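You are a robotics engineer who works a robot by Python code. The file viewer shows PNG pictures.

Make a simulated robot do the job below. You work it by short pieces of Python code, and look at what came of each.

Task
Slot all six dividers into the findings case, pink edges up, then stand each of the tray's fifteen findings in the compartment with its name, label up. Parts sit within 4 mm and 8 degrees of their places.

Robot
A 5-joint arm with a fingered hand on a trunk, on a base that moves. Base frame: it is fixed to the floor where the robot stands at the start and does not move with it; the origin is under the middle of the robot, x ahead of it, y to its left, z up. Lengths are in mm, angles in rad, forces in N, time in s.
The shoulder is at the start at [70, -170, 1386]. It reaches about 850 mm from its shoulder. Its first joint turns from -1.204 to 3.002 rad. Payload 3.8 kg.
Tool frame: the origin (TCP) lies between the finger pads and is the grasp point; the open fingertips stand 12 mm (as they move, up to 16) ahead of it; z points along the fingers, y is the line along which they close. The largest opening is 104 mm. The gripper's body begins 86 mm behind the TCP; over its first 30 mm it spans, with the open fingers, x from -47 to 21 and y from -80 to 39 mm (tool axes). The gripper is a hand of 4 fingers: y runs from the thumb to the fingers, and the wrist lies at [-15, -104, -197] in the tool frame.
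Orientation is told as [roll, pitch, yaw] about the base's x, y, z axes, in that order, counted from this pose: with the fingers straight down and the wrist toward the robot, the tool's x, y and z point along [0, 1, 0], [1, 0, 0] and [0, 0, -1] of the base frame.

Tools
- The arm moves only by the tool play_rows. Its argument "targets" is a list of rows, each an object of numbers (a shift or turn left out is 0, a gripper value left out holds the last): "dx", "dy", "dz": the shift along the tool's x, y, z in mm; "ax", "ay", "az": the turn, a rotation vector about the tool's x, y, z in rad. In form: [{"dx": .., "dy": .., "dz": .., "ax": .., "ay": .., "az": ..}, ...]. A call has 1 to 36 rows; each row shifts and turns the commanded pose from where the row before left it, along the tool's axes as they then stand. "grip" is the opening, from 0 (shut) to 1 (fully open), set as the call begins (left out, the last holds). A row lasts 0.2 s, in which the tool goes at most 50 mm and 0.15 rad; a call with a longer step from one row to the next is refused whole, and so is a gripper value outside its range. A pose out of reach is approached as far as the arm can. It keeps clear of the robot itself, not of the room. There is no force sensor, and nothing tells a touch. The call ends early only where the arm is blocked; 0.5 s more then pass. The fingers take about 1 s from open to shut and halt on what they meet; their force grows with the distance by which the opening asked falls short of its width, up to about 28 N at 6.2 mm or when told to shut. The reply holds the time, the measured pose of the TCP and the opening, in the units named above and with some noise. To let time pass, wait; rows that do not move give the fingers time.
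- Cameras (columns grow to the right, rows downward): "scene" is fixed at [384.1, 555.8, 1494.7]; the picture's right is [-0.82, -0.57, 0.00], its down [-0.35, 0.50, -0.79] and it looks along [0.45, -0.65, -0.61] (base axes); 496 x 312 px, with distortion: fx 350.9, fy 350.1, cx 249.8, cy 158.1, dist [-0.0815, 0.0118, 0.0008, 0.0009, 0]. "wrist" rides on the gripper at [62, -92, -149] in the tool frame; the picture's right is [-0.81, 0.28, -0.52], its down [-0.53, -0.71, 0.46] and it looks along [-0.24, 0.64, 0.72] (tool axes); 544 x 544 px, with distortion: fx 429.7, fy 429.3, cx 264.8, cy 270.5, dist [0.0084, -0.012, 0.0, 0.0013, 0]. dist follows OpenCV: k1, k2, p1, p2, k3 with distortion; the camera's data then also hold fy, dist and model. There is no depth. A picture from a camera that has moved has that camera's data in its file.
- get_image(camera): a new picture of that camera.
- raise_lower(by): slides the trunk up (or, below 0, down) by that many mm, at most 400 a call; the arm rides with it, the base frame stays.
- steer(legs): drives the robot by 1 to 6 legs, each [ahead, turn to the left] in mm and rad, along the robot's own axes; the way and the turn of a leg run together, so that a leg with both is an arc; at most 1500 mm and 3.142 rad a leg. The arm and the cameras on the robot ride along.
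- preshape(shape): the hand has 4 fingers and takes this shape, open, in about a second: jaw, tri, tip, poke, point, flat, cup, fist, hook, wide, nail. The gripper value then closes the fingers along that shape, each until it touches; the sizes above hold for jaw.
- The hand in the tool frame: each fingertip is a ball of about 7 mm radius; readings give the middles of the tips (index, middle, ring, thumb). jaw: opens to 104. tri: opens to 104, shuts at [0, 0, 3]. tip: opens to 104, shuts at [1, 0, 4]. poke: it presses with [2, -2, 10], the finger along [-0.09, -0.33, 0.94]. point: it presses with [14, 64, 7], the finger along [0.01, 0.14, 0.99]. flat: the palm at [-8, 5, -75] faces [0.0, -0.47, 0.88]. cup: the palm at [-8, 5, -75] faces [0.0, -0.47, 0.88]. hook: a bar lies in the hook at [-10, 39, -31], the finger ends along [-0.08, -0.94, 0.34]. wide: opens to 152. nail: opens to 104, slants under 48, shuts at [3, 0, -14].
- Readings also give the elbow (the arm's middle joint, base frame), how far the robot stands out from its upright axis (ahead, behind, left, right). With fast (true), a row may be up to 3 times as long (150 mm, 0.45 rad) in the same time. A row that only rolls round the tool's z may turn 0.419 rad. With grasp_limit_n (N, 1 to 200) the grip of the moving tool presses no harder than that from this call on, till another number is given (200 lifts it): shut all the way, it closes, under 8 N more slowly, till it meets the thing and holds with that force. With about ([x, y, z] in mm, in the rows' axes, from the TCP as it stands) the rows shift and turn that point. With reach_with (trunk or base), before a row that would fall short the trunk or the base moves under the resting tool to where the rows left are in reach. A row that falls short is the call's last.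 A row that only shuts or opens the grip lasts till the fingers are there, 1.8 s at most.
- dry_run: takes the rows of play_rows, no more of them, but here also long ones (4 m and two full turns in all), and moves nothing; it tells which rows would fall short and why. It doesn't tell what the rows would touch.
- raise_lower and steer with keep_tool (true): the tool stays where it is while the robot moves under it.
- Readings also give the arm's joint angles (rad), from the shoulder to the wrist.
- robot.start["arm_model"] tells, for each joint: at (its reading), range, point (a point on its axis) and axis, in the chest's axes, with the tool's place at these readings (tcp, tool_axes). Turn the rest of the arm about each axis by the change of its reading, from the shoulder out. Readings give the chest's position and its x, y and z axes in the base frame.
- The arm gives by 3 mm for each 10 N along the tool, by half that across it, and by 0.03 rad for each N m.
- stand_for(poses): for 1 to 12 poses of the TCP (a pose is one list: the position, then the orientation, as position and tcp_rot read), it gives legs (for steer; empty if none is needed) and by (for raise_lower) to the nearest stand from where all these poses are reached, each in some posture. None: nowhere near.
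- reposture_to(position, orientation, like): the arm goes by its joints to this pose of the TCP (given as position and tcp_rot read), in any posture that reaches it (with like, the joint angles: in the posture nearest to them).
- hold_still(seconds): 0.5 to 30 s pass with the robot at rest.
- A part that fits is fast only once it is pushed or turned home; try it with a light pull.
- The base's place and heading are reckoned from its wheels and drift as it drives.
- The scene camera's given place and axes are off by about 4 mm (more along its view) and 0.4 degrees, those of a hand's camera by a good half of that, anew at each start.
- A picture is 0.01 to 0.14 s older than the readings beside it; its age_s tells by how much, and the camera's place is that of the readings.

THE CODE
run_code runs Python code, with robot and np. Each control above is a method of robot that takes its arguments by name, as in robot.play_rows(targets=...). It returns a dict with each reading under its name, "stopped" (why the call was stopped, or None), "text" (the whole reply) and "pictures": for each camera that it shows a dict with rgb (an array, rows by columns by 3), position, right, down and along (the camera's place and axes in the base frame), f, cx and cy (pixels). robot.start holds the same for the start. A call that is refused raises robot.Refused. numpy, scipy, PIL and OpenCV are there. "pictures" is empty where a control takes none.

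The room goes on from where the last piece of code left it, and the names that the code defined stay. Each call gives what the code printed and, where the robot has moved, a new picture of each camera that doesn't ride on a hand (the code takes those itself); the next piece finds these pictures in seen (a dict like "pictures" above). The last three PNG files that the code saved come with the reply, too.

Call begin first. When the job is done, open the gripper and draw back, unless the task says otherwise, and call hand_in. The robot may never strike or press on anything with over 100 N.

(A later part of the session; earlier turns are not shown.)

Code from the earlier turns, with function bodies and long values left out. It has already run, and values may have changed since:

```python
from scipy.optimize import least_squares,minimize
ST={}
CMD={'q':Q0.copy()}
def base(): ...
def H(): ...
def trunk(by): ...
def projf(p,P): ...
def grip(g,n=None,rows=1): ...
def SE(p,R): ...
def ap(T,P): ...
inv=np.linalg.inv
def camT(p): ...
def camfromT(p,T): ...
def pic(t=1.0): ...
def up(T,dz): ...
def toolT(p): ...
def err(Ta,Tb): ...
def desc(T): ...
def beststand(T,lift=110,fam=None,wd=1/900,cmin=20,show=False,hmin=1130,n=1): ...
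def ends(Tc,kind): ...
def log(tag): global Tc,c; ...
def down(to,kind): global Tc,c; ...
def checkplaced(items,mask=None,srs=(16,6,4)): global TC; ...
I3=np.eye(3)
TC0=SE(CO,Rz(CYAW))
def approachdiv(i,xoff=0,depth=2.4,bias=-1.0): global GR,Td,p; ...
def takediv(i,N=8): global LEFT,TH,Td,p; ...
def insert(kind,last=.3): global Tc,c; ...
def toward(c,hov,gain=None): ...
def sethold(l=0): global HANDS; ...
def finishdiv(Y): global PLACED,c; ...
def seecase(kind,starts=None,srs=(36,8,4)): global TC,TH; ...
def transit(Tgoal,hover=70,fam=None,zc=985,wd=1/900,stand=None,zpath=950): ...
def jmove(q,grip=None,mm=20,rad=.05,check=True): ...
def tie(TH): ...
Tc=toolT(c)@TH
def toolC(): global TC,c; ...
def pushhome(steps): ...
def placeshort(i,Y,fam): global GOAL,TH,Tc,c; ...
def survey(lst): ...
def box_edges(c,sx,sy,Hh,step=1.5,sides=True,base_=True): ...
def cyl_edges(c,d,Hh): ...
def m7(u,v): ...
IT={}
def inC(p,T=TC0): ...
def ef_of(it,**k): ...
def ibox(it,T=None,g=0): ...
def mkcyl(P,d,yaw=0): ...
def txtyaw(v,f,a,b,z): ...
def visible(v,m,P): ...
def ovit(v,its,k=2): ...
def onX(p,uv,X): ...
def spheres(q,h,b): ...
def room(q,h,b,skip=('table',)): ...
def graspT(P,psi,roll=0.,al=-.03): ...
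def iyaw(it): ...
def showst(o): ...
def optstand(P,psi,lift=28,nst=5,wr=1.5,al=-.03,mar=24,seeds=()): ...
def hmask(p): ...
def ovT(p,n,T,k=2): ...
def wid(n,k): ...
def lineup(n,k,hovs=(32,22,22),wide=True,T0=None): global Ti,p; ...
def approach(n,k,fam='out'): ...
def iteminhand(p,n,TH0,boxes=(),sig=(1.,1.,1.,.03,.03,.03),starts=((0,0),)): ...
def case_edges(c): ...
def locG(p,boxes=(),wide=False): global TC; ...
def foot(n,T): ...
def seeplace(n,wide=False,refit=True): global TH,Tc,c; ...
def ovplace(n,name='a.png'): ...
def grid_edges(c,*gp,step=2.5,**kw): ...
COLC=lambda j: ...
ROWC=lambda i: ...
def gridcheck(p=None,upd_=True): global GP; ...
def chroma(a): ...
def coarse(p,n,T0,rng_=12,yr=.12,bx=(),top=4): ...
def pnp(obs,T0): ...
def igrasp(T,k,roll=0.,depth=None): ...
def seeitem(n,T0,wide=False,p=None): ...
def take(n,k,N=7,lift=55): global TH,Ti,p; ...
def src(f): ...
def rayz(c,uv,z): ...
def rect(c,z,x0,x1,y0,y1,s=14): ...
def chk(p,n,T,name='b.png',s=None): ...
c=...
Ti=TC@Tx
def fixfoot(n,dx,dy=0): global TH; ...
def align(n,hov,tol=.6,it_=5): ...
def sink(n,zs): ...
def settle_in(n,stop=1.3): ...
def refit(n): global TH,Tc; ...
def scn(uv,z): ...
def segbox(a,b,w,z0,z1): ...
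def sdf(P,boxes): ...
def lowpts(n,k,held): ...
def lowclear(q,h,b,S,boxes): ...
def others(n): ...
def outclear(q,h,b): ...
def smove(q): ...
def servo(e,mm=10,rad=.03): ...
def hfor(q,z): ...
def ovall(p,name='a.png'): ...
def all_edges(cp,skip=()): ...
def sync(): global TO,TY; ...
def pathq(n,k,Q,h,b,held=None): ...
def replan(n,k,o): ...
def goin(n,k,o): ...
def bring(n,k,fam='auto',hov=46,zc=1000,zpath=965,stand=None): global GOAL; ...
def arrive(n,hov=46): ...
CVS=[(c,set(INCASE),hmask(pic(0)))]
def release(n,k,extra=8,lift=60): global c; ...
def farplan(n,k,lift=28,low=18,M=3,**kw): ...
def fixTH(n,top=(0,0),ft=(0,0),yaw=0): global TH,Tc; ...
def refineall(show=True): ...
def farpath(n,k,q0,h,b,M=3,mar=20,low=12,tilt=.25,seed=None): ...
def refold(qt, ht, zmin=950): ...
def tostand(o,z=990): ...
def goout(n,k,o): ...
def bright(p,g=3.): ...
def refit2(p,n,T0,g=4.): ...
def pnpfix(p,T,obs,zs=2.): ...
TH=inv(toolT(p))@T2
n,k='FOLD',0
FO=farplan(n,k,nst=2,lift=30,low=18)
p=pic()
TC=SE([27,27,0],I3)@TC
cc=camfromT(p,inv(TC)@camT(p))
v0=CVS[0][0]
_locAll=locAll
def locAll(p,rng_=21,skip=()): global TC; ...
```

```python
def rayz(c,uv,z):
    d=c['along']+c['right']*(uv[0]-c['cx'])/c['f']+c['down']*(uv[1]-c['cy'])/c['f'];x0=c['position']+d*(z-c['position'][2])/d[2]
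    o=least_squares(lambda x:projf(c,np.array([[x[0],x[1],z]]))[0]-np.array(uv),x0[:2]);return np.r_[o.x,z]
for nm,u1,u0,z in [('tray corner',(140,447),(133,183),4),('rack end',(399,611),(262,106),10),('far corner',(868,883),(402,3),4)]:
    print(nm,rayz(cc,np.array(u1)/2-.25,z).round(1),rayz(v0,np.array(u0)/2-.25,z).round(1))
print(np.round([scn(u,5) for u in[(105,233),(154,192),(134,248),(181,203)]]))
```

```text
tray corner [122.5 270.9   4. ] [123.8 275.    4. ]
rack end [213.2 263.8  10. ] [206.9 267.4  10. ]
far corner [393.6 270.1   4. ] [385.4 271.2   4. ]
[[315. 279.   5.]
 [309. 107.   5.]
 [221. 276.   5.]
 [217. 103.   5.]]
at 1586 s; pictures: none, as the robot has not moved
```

```python
TC=SE([2,-3,0],I3)@TC;sync()
goin(n,k,FO);chk(p,n,Ti,'b.png')
```

```text
replan e 0.01 [  -0.99    1.45    0.4     0.72    2.08 1188.22] mg 0.16 cl 26 bc 135
path [26. -3.]
path cost 0.2 shelf 25 low 8 tilt 0.22 out 55 tcp [[438.0, 15.0, 62.0], [440.0, 63.0, 72.0], [383.0, 194.0, 95.0], [298.0, 303.0, 140.0]]
[[-0.99  1.45  0.4   0.72  2.08]
 [-0.94  1.5   0.47  0.62  2.03]
 [-0.79  1.6   0.69  0.53  1.97]
 [-0.75  1.77  0.9   0.48  1.93]]
  see FOLD 1.22 79 0.27 41 shift [-9.3 -7.2 -0.6] yaw 0.025
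  see FOLD 1.23 74 0.19 44 shift [ 0.3  0.7 -0.1] yaw -0.001
  left [  0.157  -0.206 -20.88   -0.001   0.004   0.004]
at 1603 s; pictures: scene, a.png, b.png
```

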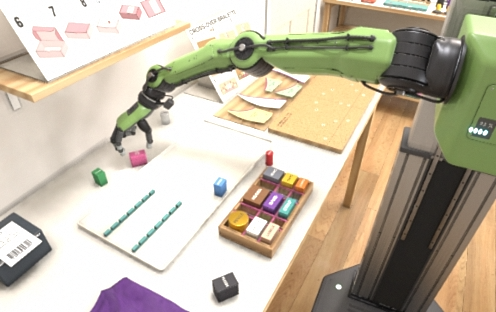

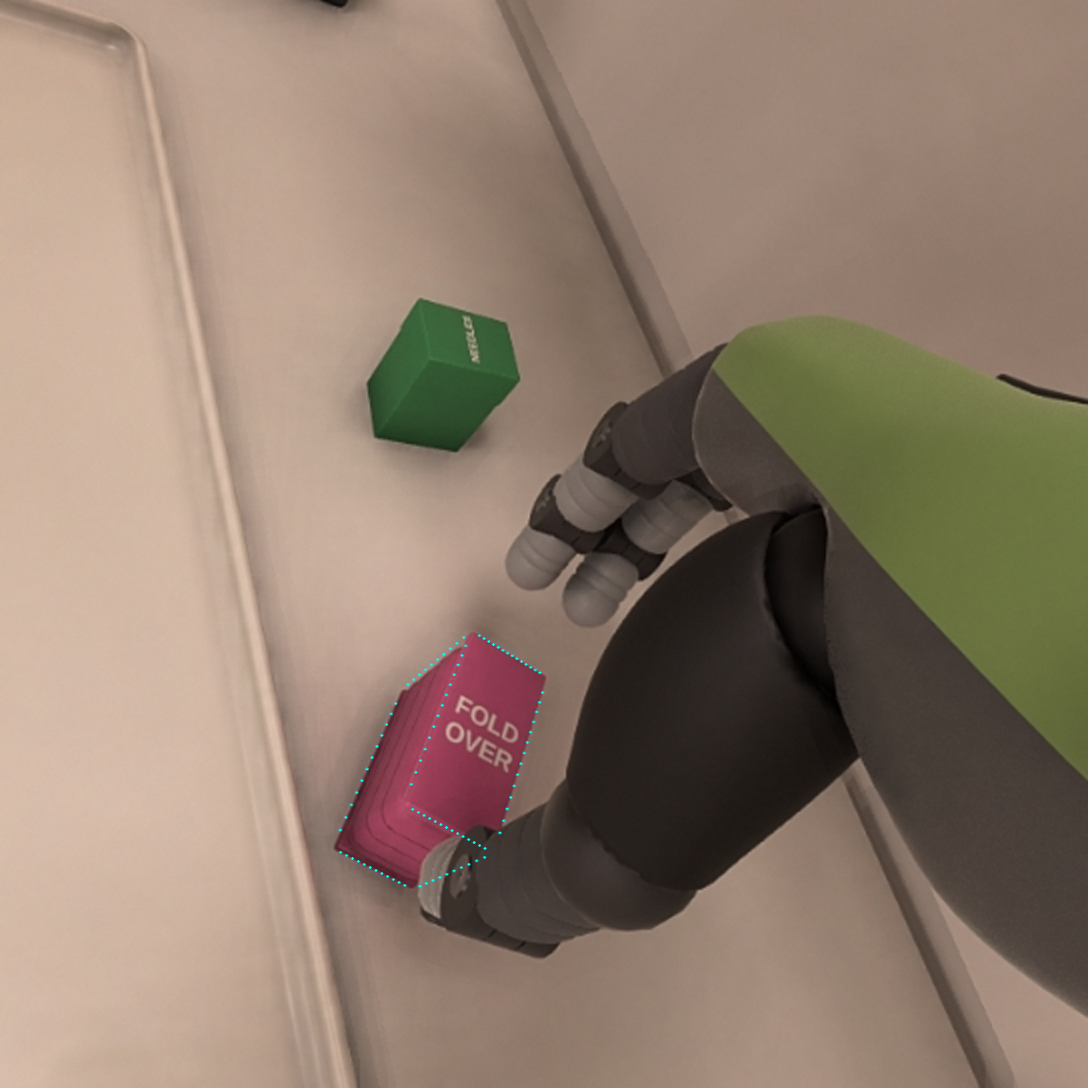

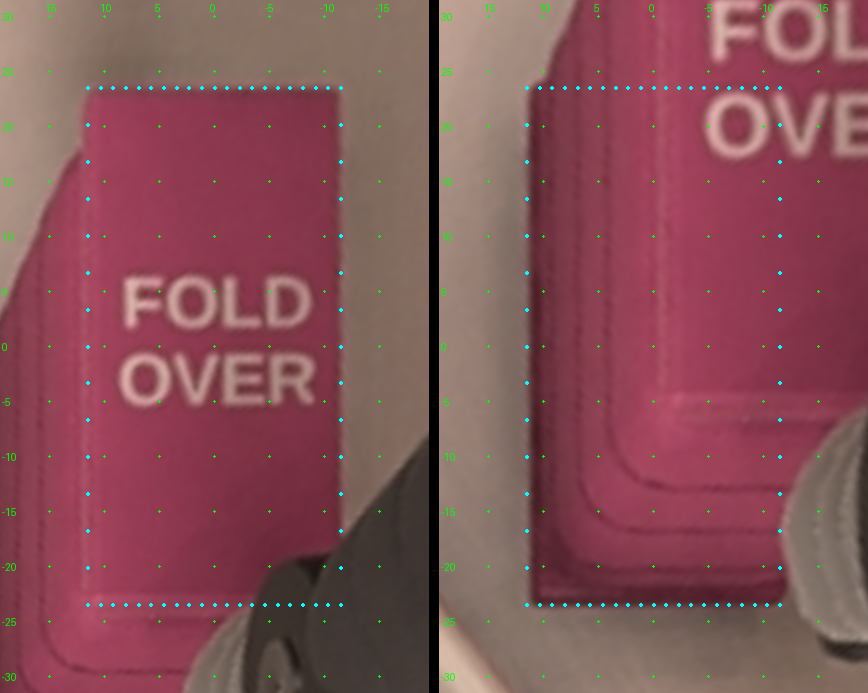

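```python
locAll(p,15);ovall(p,'c.png')
ok=take(n,k,lift=31);print(ok)
chk(bright(p,1.5),n,toolT(p)@TH,'a.png')
Q=farpath(n,k,CMD['q'],H(),base(),low=18,M=3);print(pathq(n,k,Q,H(),base(),True))
```

```text
locAll [73, 73, 43, 41, 38] 150 0.25 shift [-8.   3.1  0.6] yaw -0.0151 vs TC0 [ 1.2 -3.4]
  see FOLD 1.1 49 0.39 20 shift [-1.2 -1.2  0. ] yaw -0.019
  tips [[37.8, 9.9, -4.5], [38.3, -7.3, -4.7], [-37.4, 0.8, -6.1]]
  held 42.9 47 0.1 33 tilt [0.036 0.004] tips [[29.3, 9.9, -4.9], [28.8, -6.5, -4.5], [-29.6, 0.8, -5.8]]
True
path cost 0.1 shelf 21 low 18 tilt 0.06 out 55 tcp [[436.0, 8.0, 62.0], [390.0, 94.0, 69.0], [329.0, 172.0, 81.0], [251.0, 231.0, 88.0]]
[[-0.96  1.41  0.45  0.68  2.  ]
 [-0.95  1.52  0.59  0.71  1.89]
 [-0.93  1.64  0.74  0.73  1.8 ]
 [-0.92  1.75  0.92  0.74  1.75]]
(21.110789048286733, np.float64(17.354341487250053))
at 1608 s; pictures: scene, c.png, b.png, a.png
```

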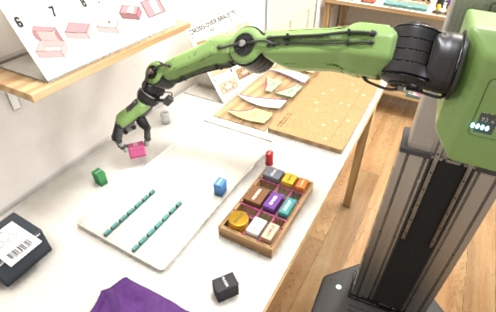

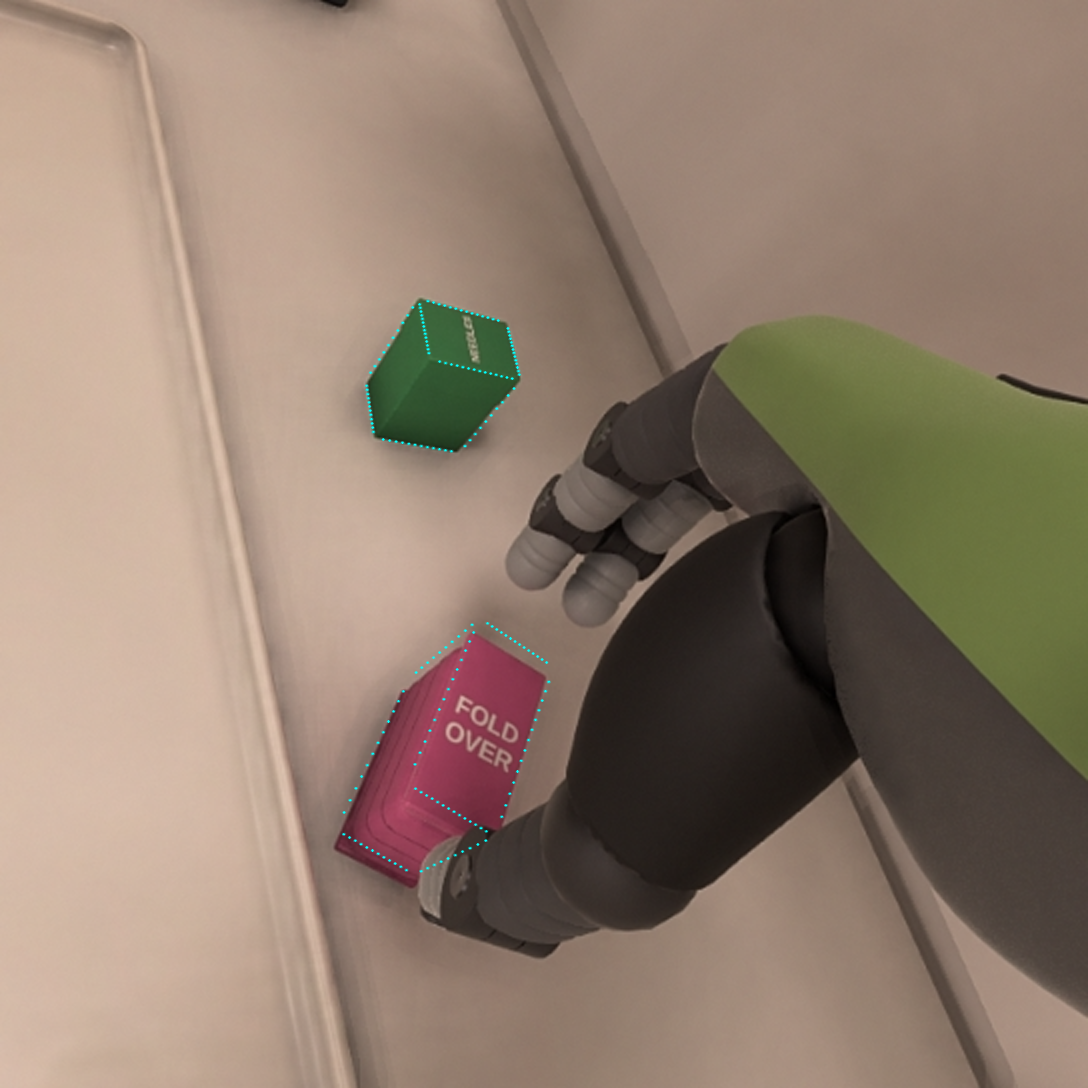

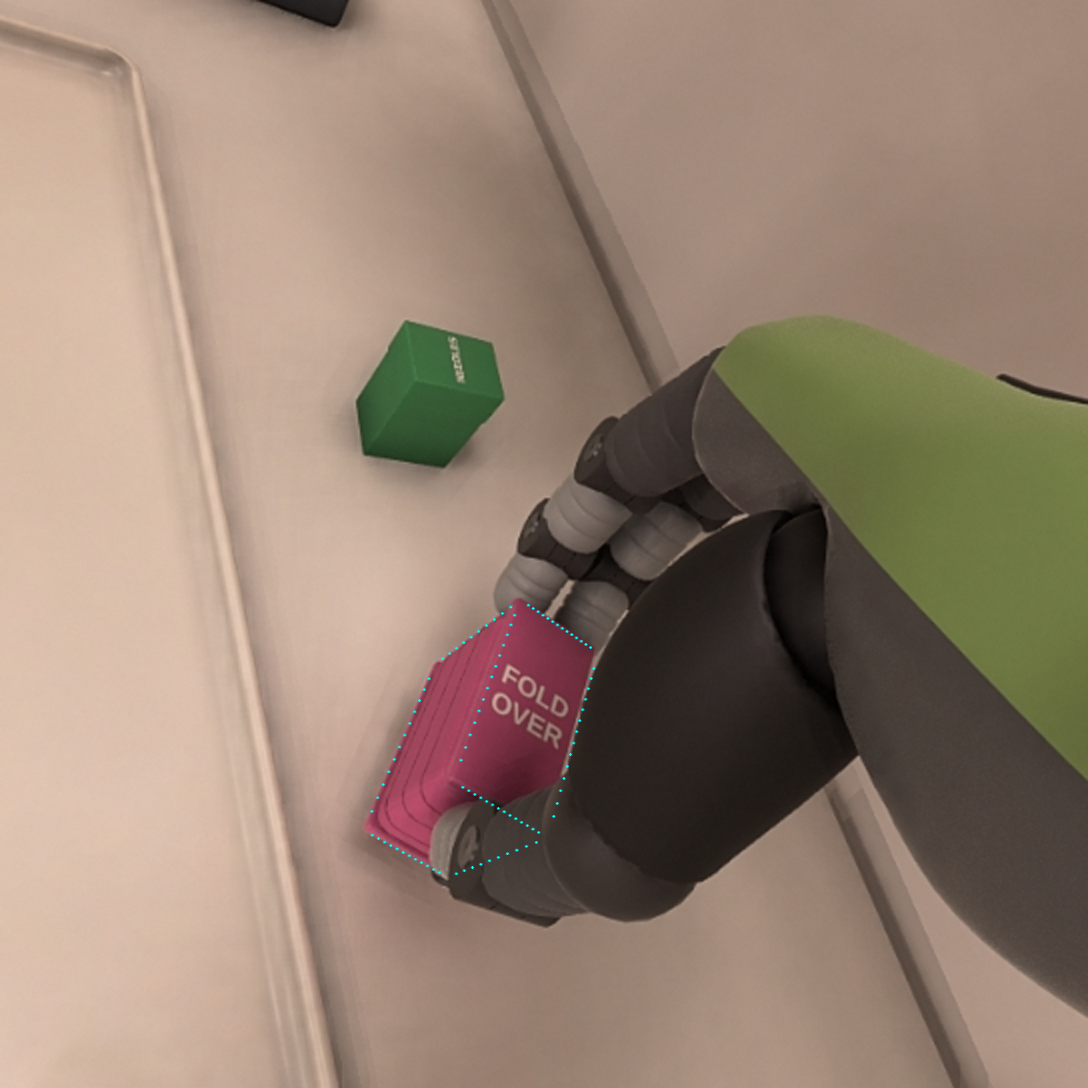

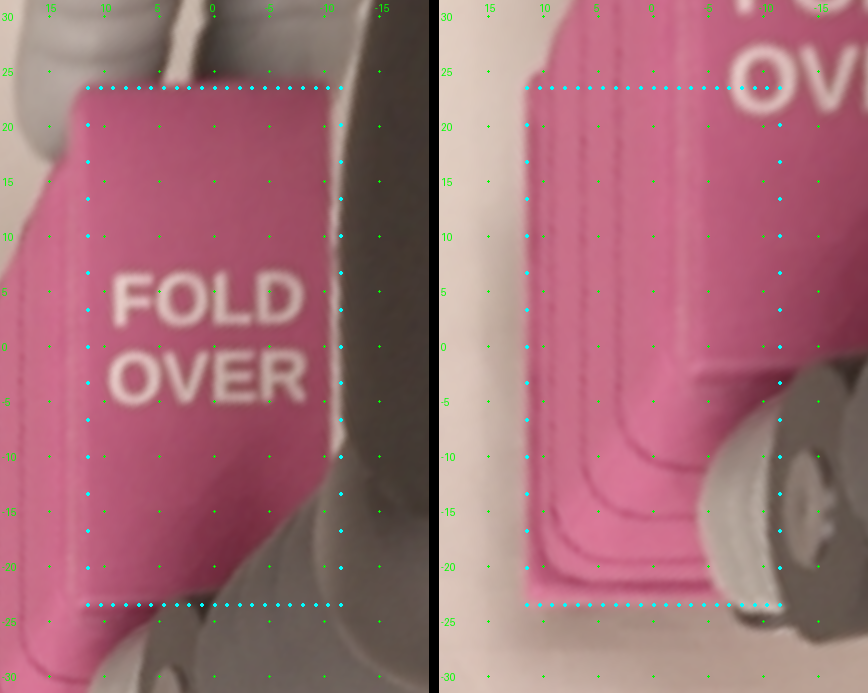

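```python
fixTH(n,(.3,.9),(.2,.1))
FO['Q']=Q;goout(n,k,FO)
bring(n,k);chk(bright(c,1.5),n,Tc,'b.png')
```

```text
out path [21. 17.]
stand [259.405 357.238   0.328] [  -0.88     1.443    1.938   -0.545    1.637 1317.102] (350, -450, -15) [  0.21  63.11 114.93]
nav [[160.0, 0.0], [0.0, -2.56], [-459.39, 0.0], [0.0, 1.19], [260.0, 0.0]] err [-18.805  -7.138   0.029]
  locAll [265, 150, 111, 105, 99] 606 0.33 shift [-4.4 -3.3  0.2] yaw 0.0252 vs TC0 [-3.3 -6.7]
  case 447 0.29 211 [-0.1 -0.1  0.1]  err [ 8.383  2.024 61.555  0.003 -0.004 -0.024] foot [8.8 2.7]
  case 480 0.32 216 [ 0.3 -0.7  0.7]  err [-0.46  -0.166 45.974 -0.001  0.006  0.   ] foot [0.7 0.2]
  case 473 0.32 209 [0.5 1.  0.2]  err [-0.471  0.409 46.103  0.002  0.001 -0.   ] foot [0.5 0.5]
  aligned True opening 41.9
  refit would give [ 0.214 -0.285 -0.167 -0.023 -0.014 -0.008] 26
at 1646 s; pictures: scene, a.png, b.png
```

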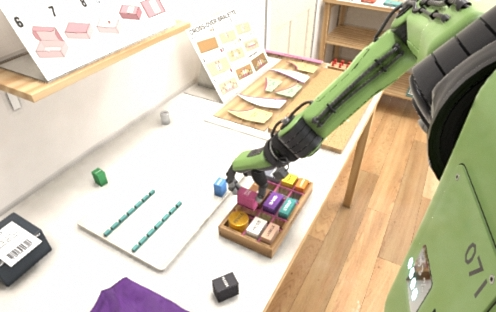

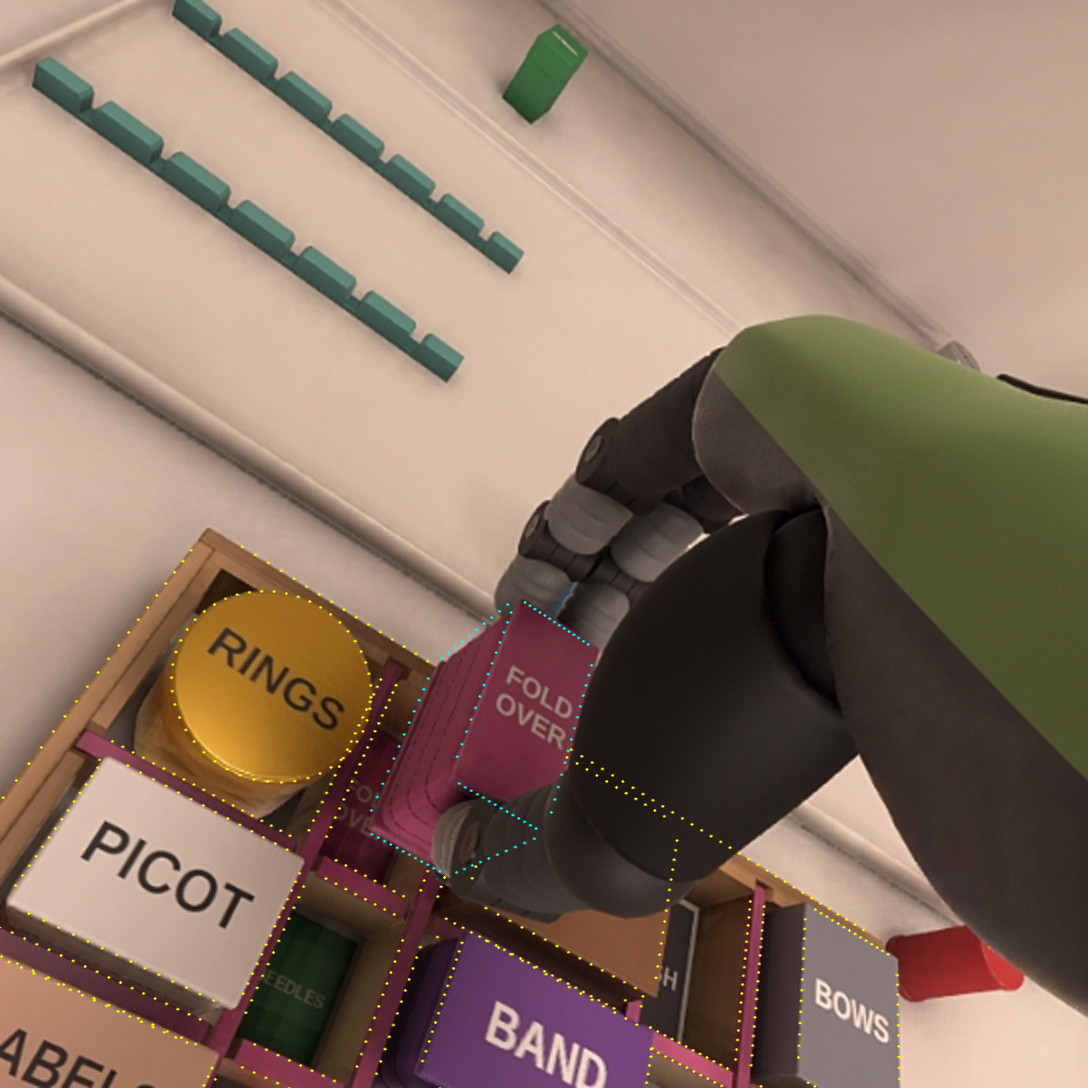

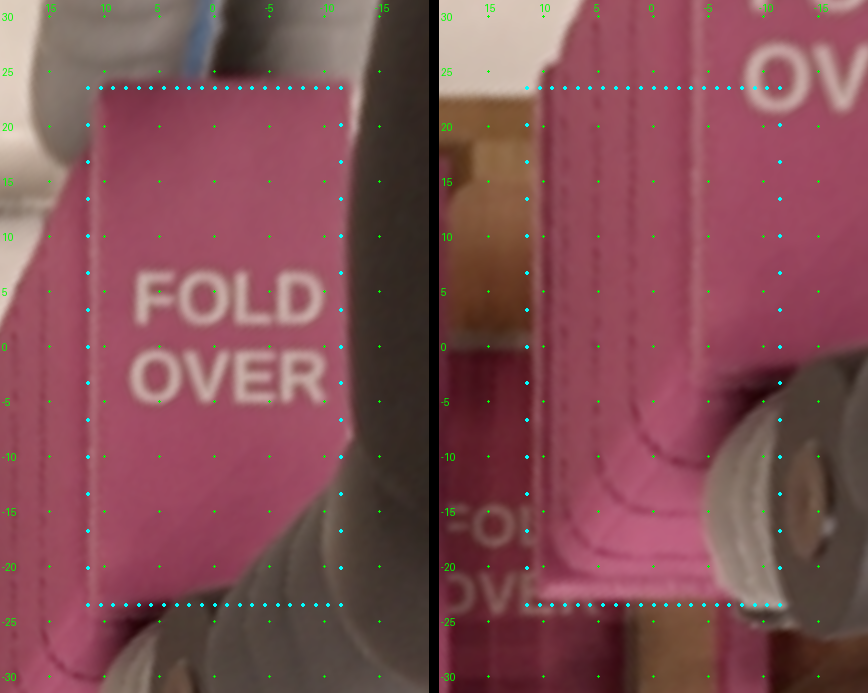

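```python
fixTH(n,(.5,-1.),(.6,-.8),-.004);align(n,44);chk(bright(c,1.5),n,Tc,'c.png')
ok=settle_in(n,2.0);print(ok)
if ok: release(n,k,extra=6)
```

```text
case 470 0.31 210 [0.7 1.1 0.5]  err [ 0.43  -0.315 43.761  0.002 -0.009  0.004] foot [0.8 0.4]
  case 472 0.32 204 [-0.2 -1.6  0.2]  err [ 0.714 -0.146 43.982 -0.004  0.005 -0.004] foot [0.5 0.4]
  case 475 0.32 211 [-0.1  0.   0.3]  err [ 0.718 -0.159 43.936 -0.004  0.005 -0.004] foot [0.5 0.4]
  case 447 0.33 184 [-0.4  0.4  0. ]  err [-0.061 -0.025 31.001 -0.003  0.004 -0.004] foot [0.3 0.3]
  case 436 0.34 176 [0.2 0.8 0.7]  err [-0.141 -0.401 22.996 -0.003  0.004 -0.004] foot [0.4 0.6]
  case 433 0.39 164 [-0.1  0.1  0. ]  err [ 0.122  0.055 19.203 -0.002  0.003 -0.004] foot [0.  0.1]
  case 397 0.37 153 [-0.2 -0.4 -0.2]  err [-0.055 -0.502  9.876 -0.003  0.002 -0.004] foot [0.2 0.7]
  case 386 0.41 140 [ 1.  -0.3  0.5]  err [ 0.159  0.177  2.748 -0.003  0.003 -0.004] foot [0.1 0.2]
True
  placed FOLD case 464 0.3 item 58 0.23 free [-0.039 -0.44   0.01   0.006 -0.007  0.029] seated [-0.042 -0.438  0.011  0.    -0.001  0.029]
at 1665 s; pictures: scene, c.png, a.png, b.png
```

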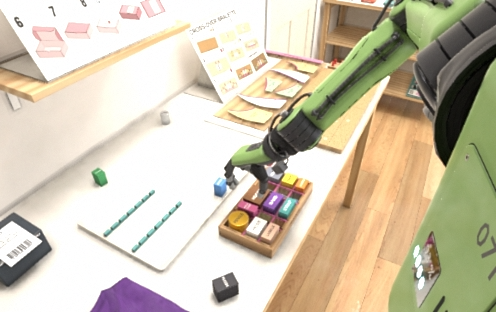

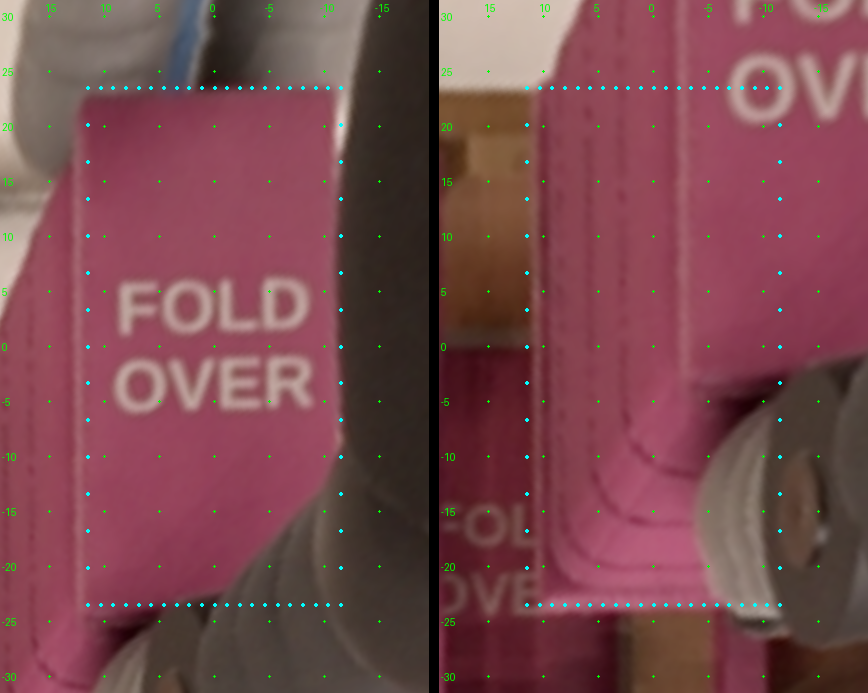

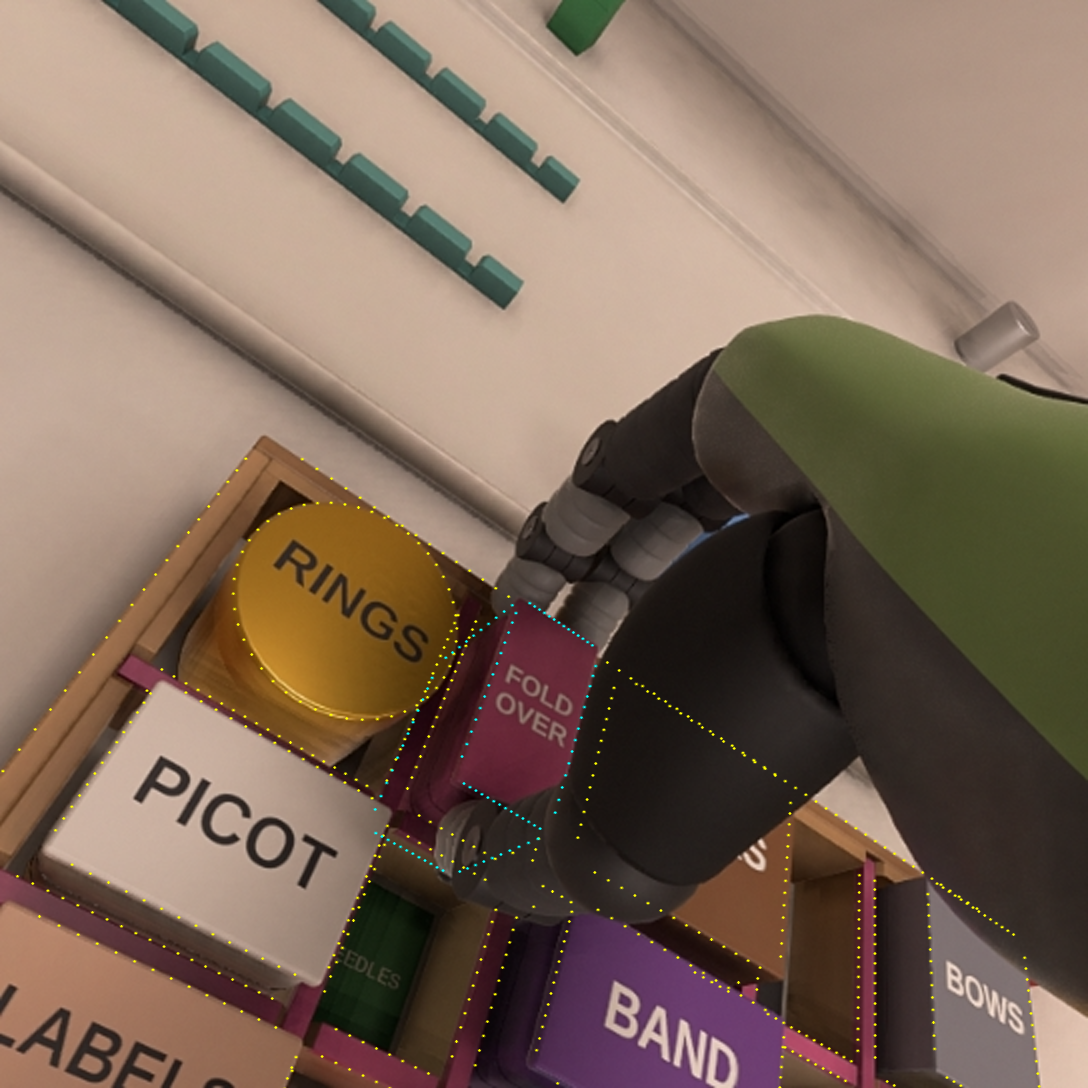

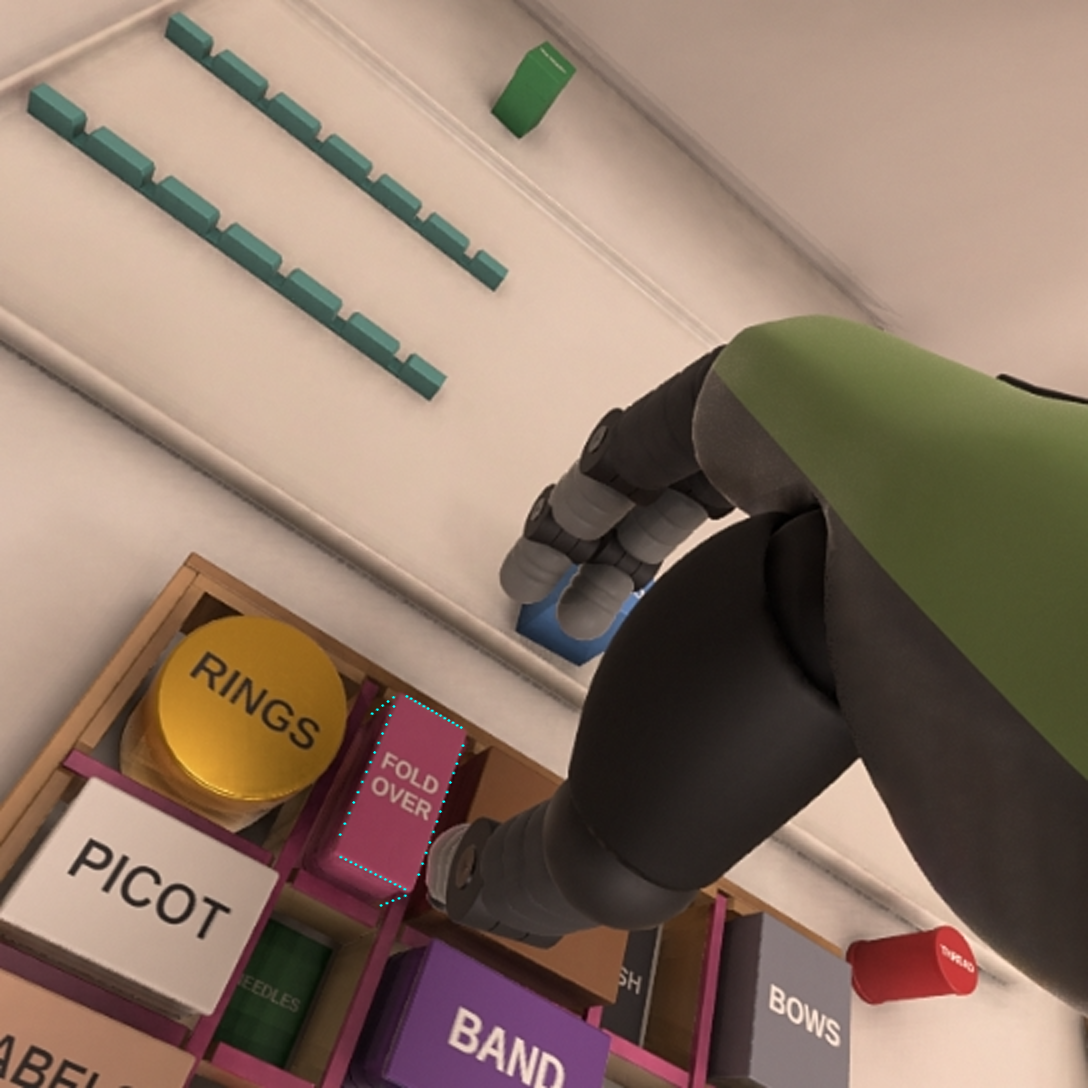

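```python
refineall(False)
n,k='THREAD',2
def approach(n,k,fam='out'):
    sync();T=igrasp(TC@IT[n]['T'],k);st=beststand(T,fam=fam,show=True,lift=105)
    print('room',[round(room(st[1][:5],st[1][5]+dz,st[0])) for dz in(0,60,130)]);assert room(st[1][:5],st[1][5]+130,st[0])>45
    transit(T,hover=60,stand=st);grip((wid(n,k)+13)/102,rows=2);locAll(pic());lineup(n,k);chk(p,n,Ti,'b.png')
approach(n,k)
```

```text
stand [ 397.181 -557.713    1.437] [  -0.968    2.333    1.491    1.069    0.718 1156.225] (425, -350, 105) [  0.16  81.94 113.67]
room [176, 156, 151]
nav [[0.0, -1.76], [922.57, 0.0], [0.0, 2.84]] err [21.419 -2.787 -0.026]
  locAll [56, 54, 53, 48, 46] 120 0.27 shift [ 5.3 -2.4  1.3] yaw -0.004 vs TC0 [ 2.2 -7.9]
  see THREAD 0.48 7 0.49 1 shift [ -4.3 -11.2  -0. ] yaw -0.0
  see THREAD 0.5 11 0.3 4 shift [ 5.  -0.4 -0.1] yaw -0.0
  see THREAD 0.47 8 0.08 6 shift [ 5.5 -3.6 -0.2] yaw 0.0
  see THREAD 0.47 7 0.05 5 shift [ 4.2 -2.6 -0. ] yaw -0.0
  left [  3.488  -2.832 -21.094   0.002   0.     -0.001]
at 1705 s; pictures: scene, a.png, b.png
```

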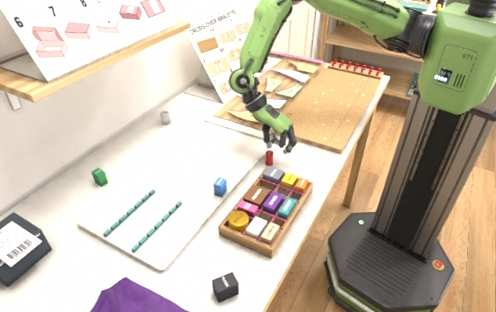

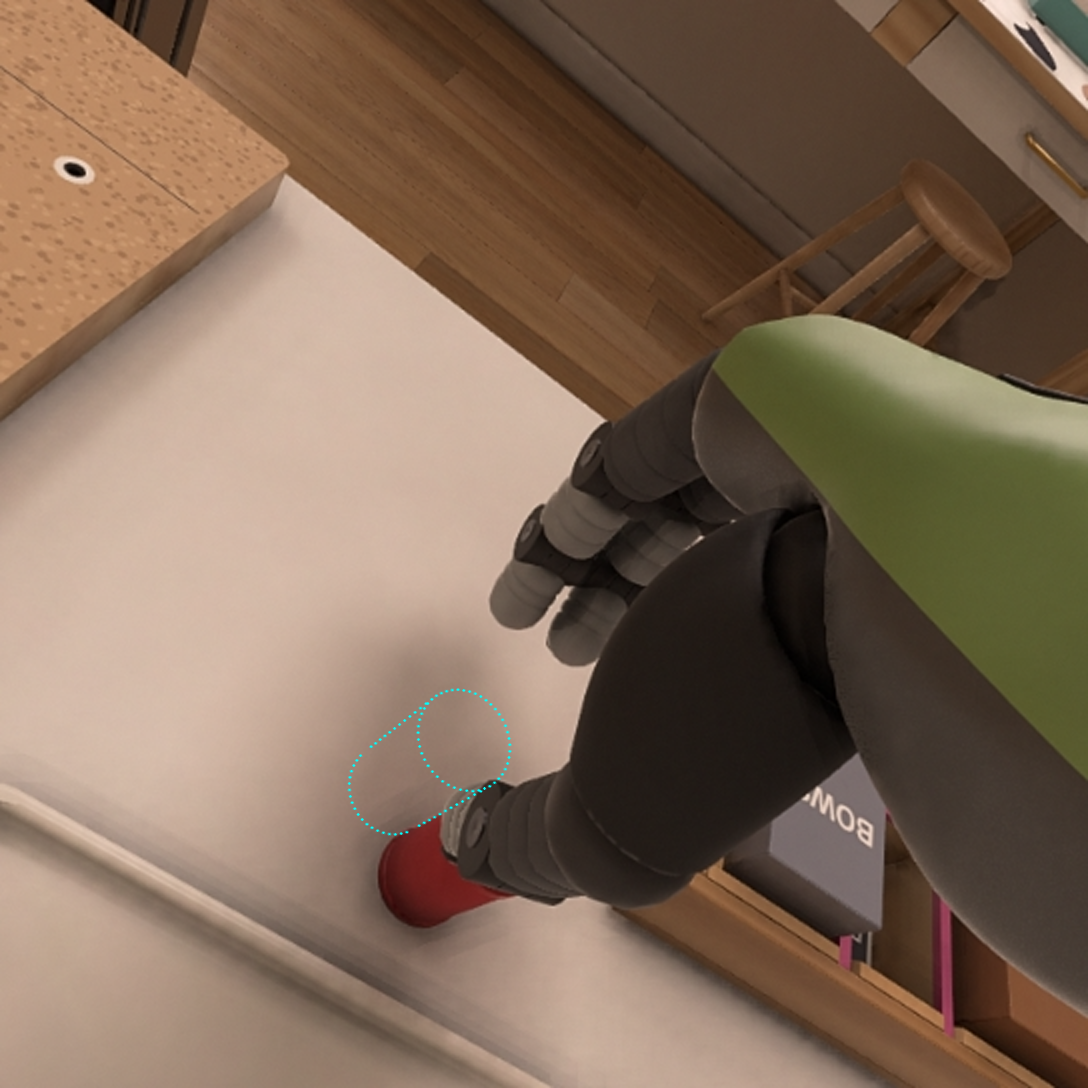

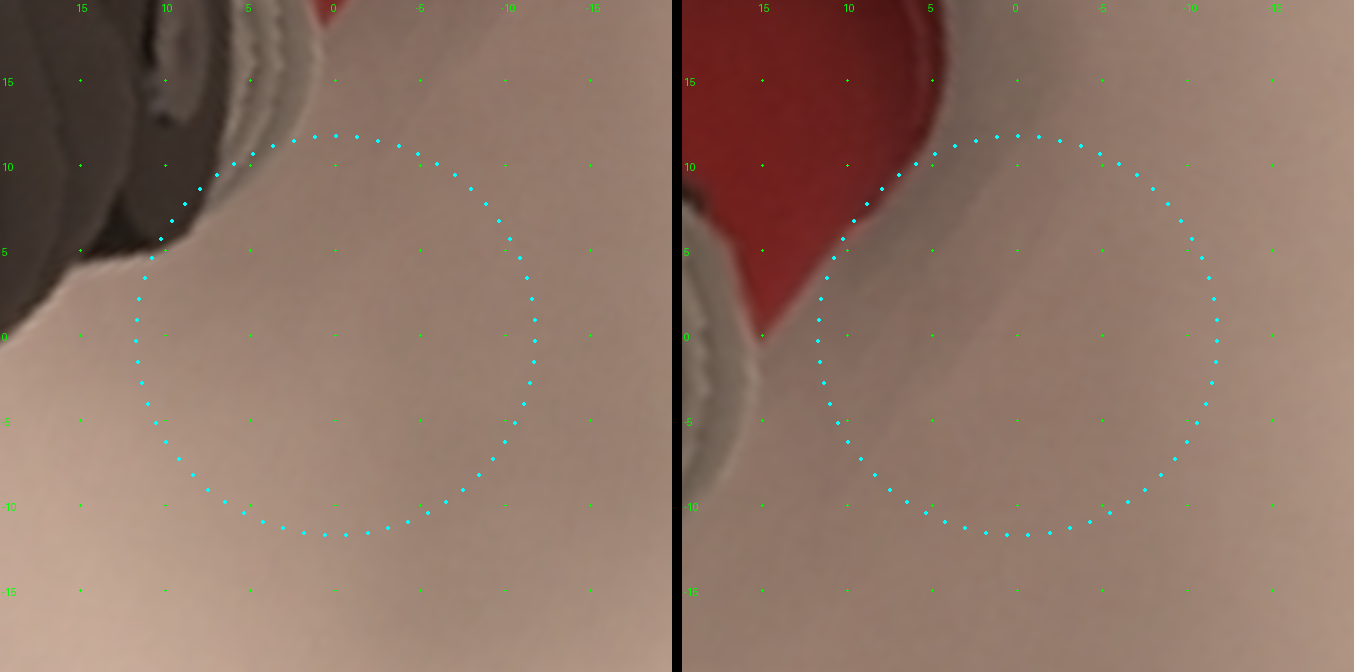

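```python
T0=Ti@SE([16,16,0],I3);print(desc(inv(TC)@T0),desc(IT[n]['T']))
trunk(6);p=pic()
servo(err(up(igrasp(T0,k),28),toolT(p)))
lineup(n,k,hovs=(24,22,22),wide=False,T0=T0);chk(p,n,Ti,'b.png')
```

```text
[ 113.263 -182.994   32.311   -0.001    0.       0.048] [  88.968 -181.189   33.5      0.       0.       0.048]
  see THREAD 0.87 71 0.33 35 shift [0.5 0.5 1.4] yaw 0.0
  see THREAD 0.84 73 0.23 42 shift [0.6 0.6 0.7] yaw -0.0
  see THREAD 0.87 70 0.3 36 shift [ 1.2 -1.   1.5] yaw -0.0
  left [ -0.121   0.361 -22.341   0.003  -0.001  -0.001]
at 1714 s; pictures: scene, a.png, b.png
```

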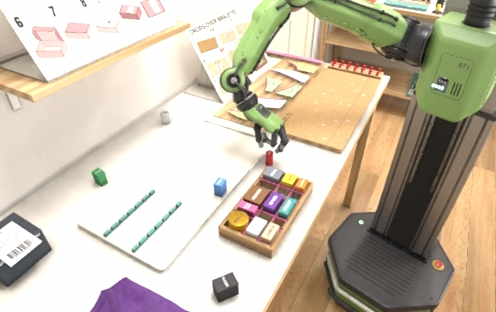

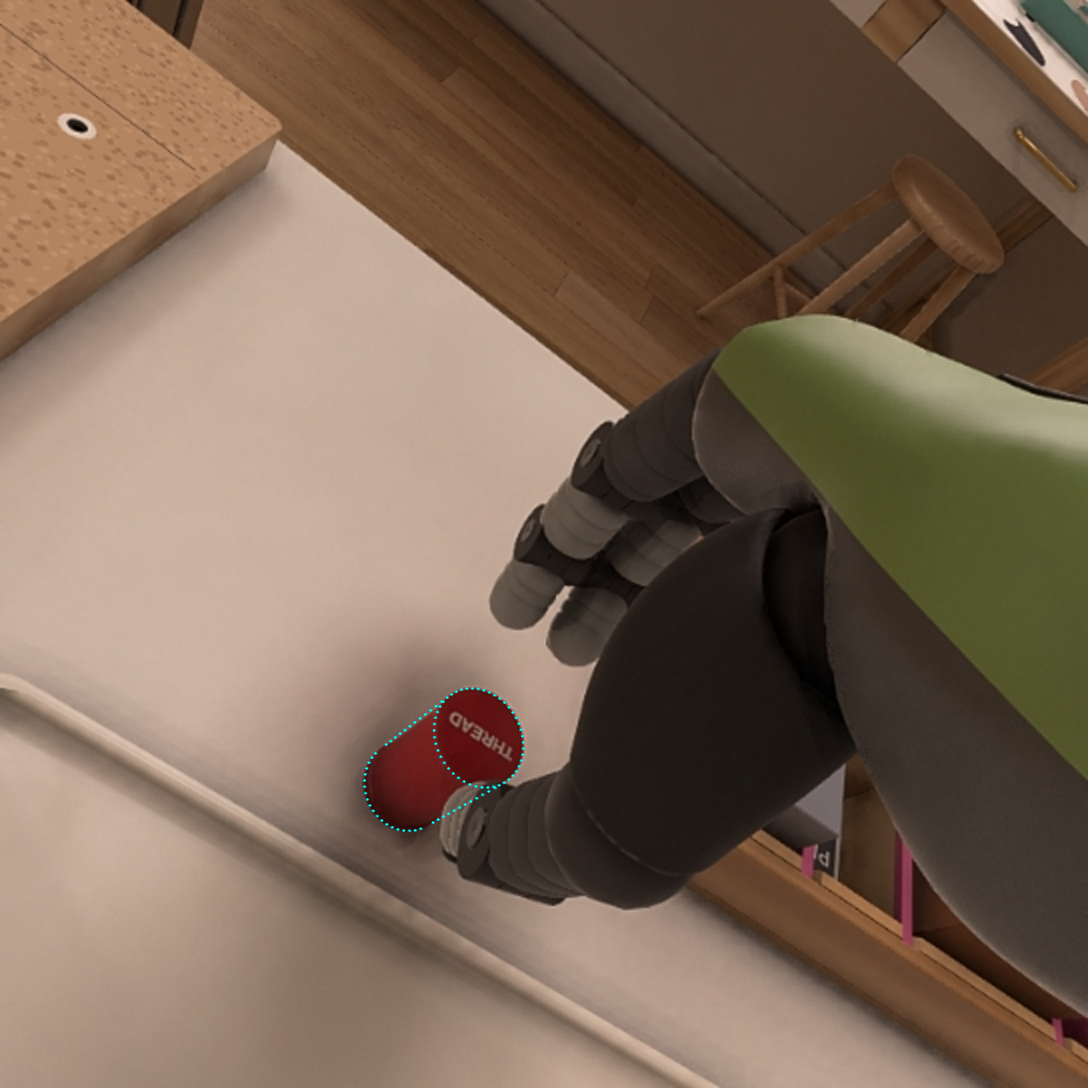

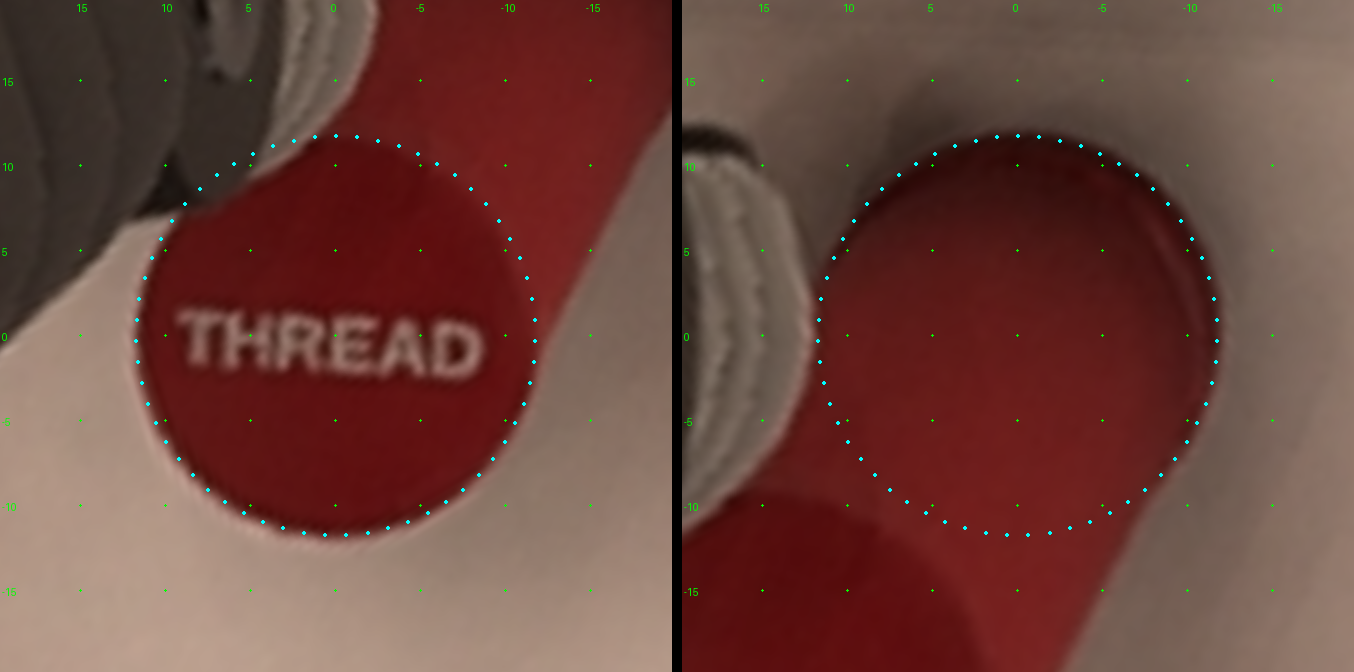

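```python
d=Ti[:3,3]-ap(TC,IT[n]['T'][:3,3]);d[2]=0;TC=SE(d,I3)@TC;locAll(p,6);ovall(p,'c.png')
ok=take(n,k,N=6,lift=55);print(ok,ST['fingertips'])
chk(bright(p,1.5),n,toolT(p)@TH,'a.png')
```

```text
locAll [44, 43, 42, 41, 16] 90 0.31 shift [-0.1 -0.2  1.5] yaw 0.0013 vs TC0 [28.8 -7.9]
  see THREAD 0.82 64 0.51 23 shift [-2.4  0.5  0.6] yaw -0.0
  tips [[-24.7, -10.6, -3.2], [-25.4, 6.0, -2.5], [27.4, -2.1, -3.9]]
  held 14.7 40 0.14 26 tilt [-0.016  0.002] tips [[-13.8, -10.2, -5.0], [-17.3, 5.6, -4.4], [17.0, -2.9, -3.8]]
True [[7.7, 12.3, 5.1], [-8.2, 15.8, 4.8], [-24.8, -5.0, -63.5], [0.3, -18.4, 3.1]]
at 1720 s; pictures: scene, c.png, b.png, a.png
```

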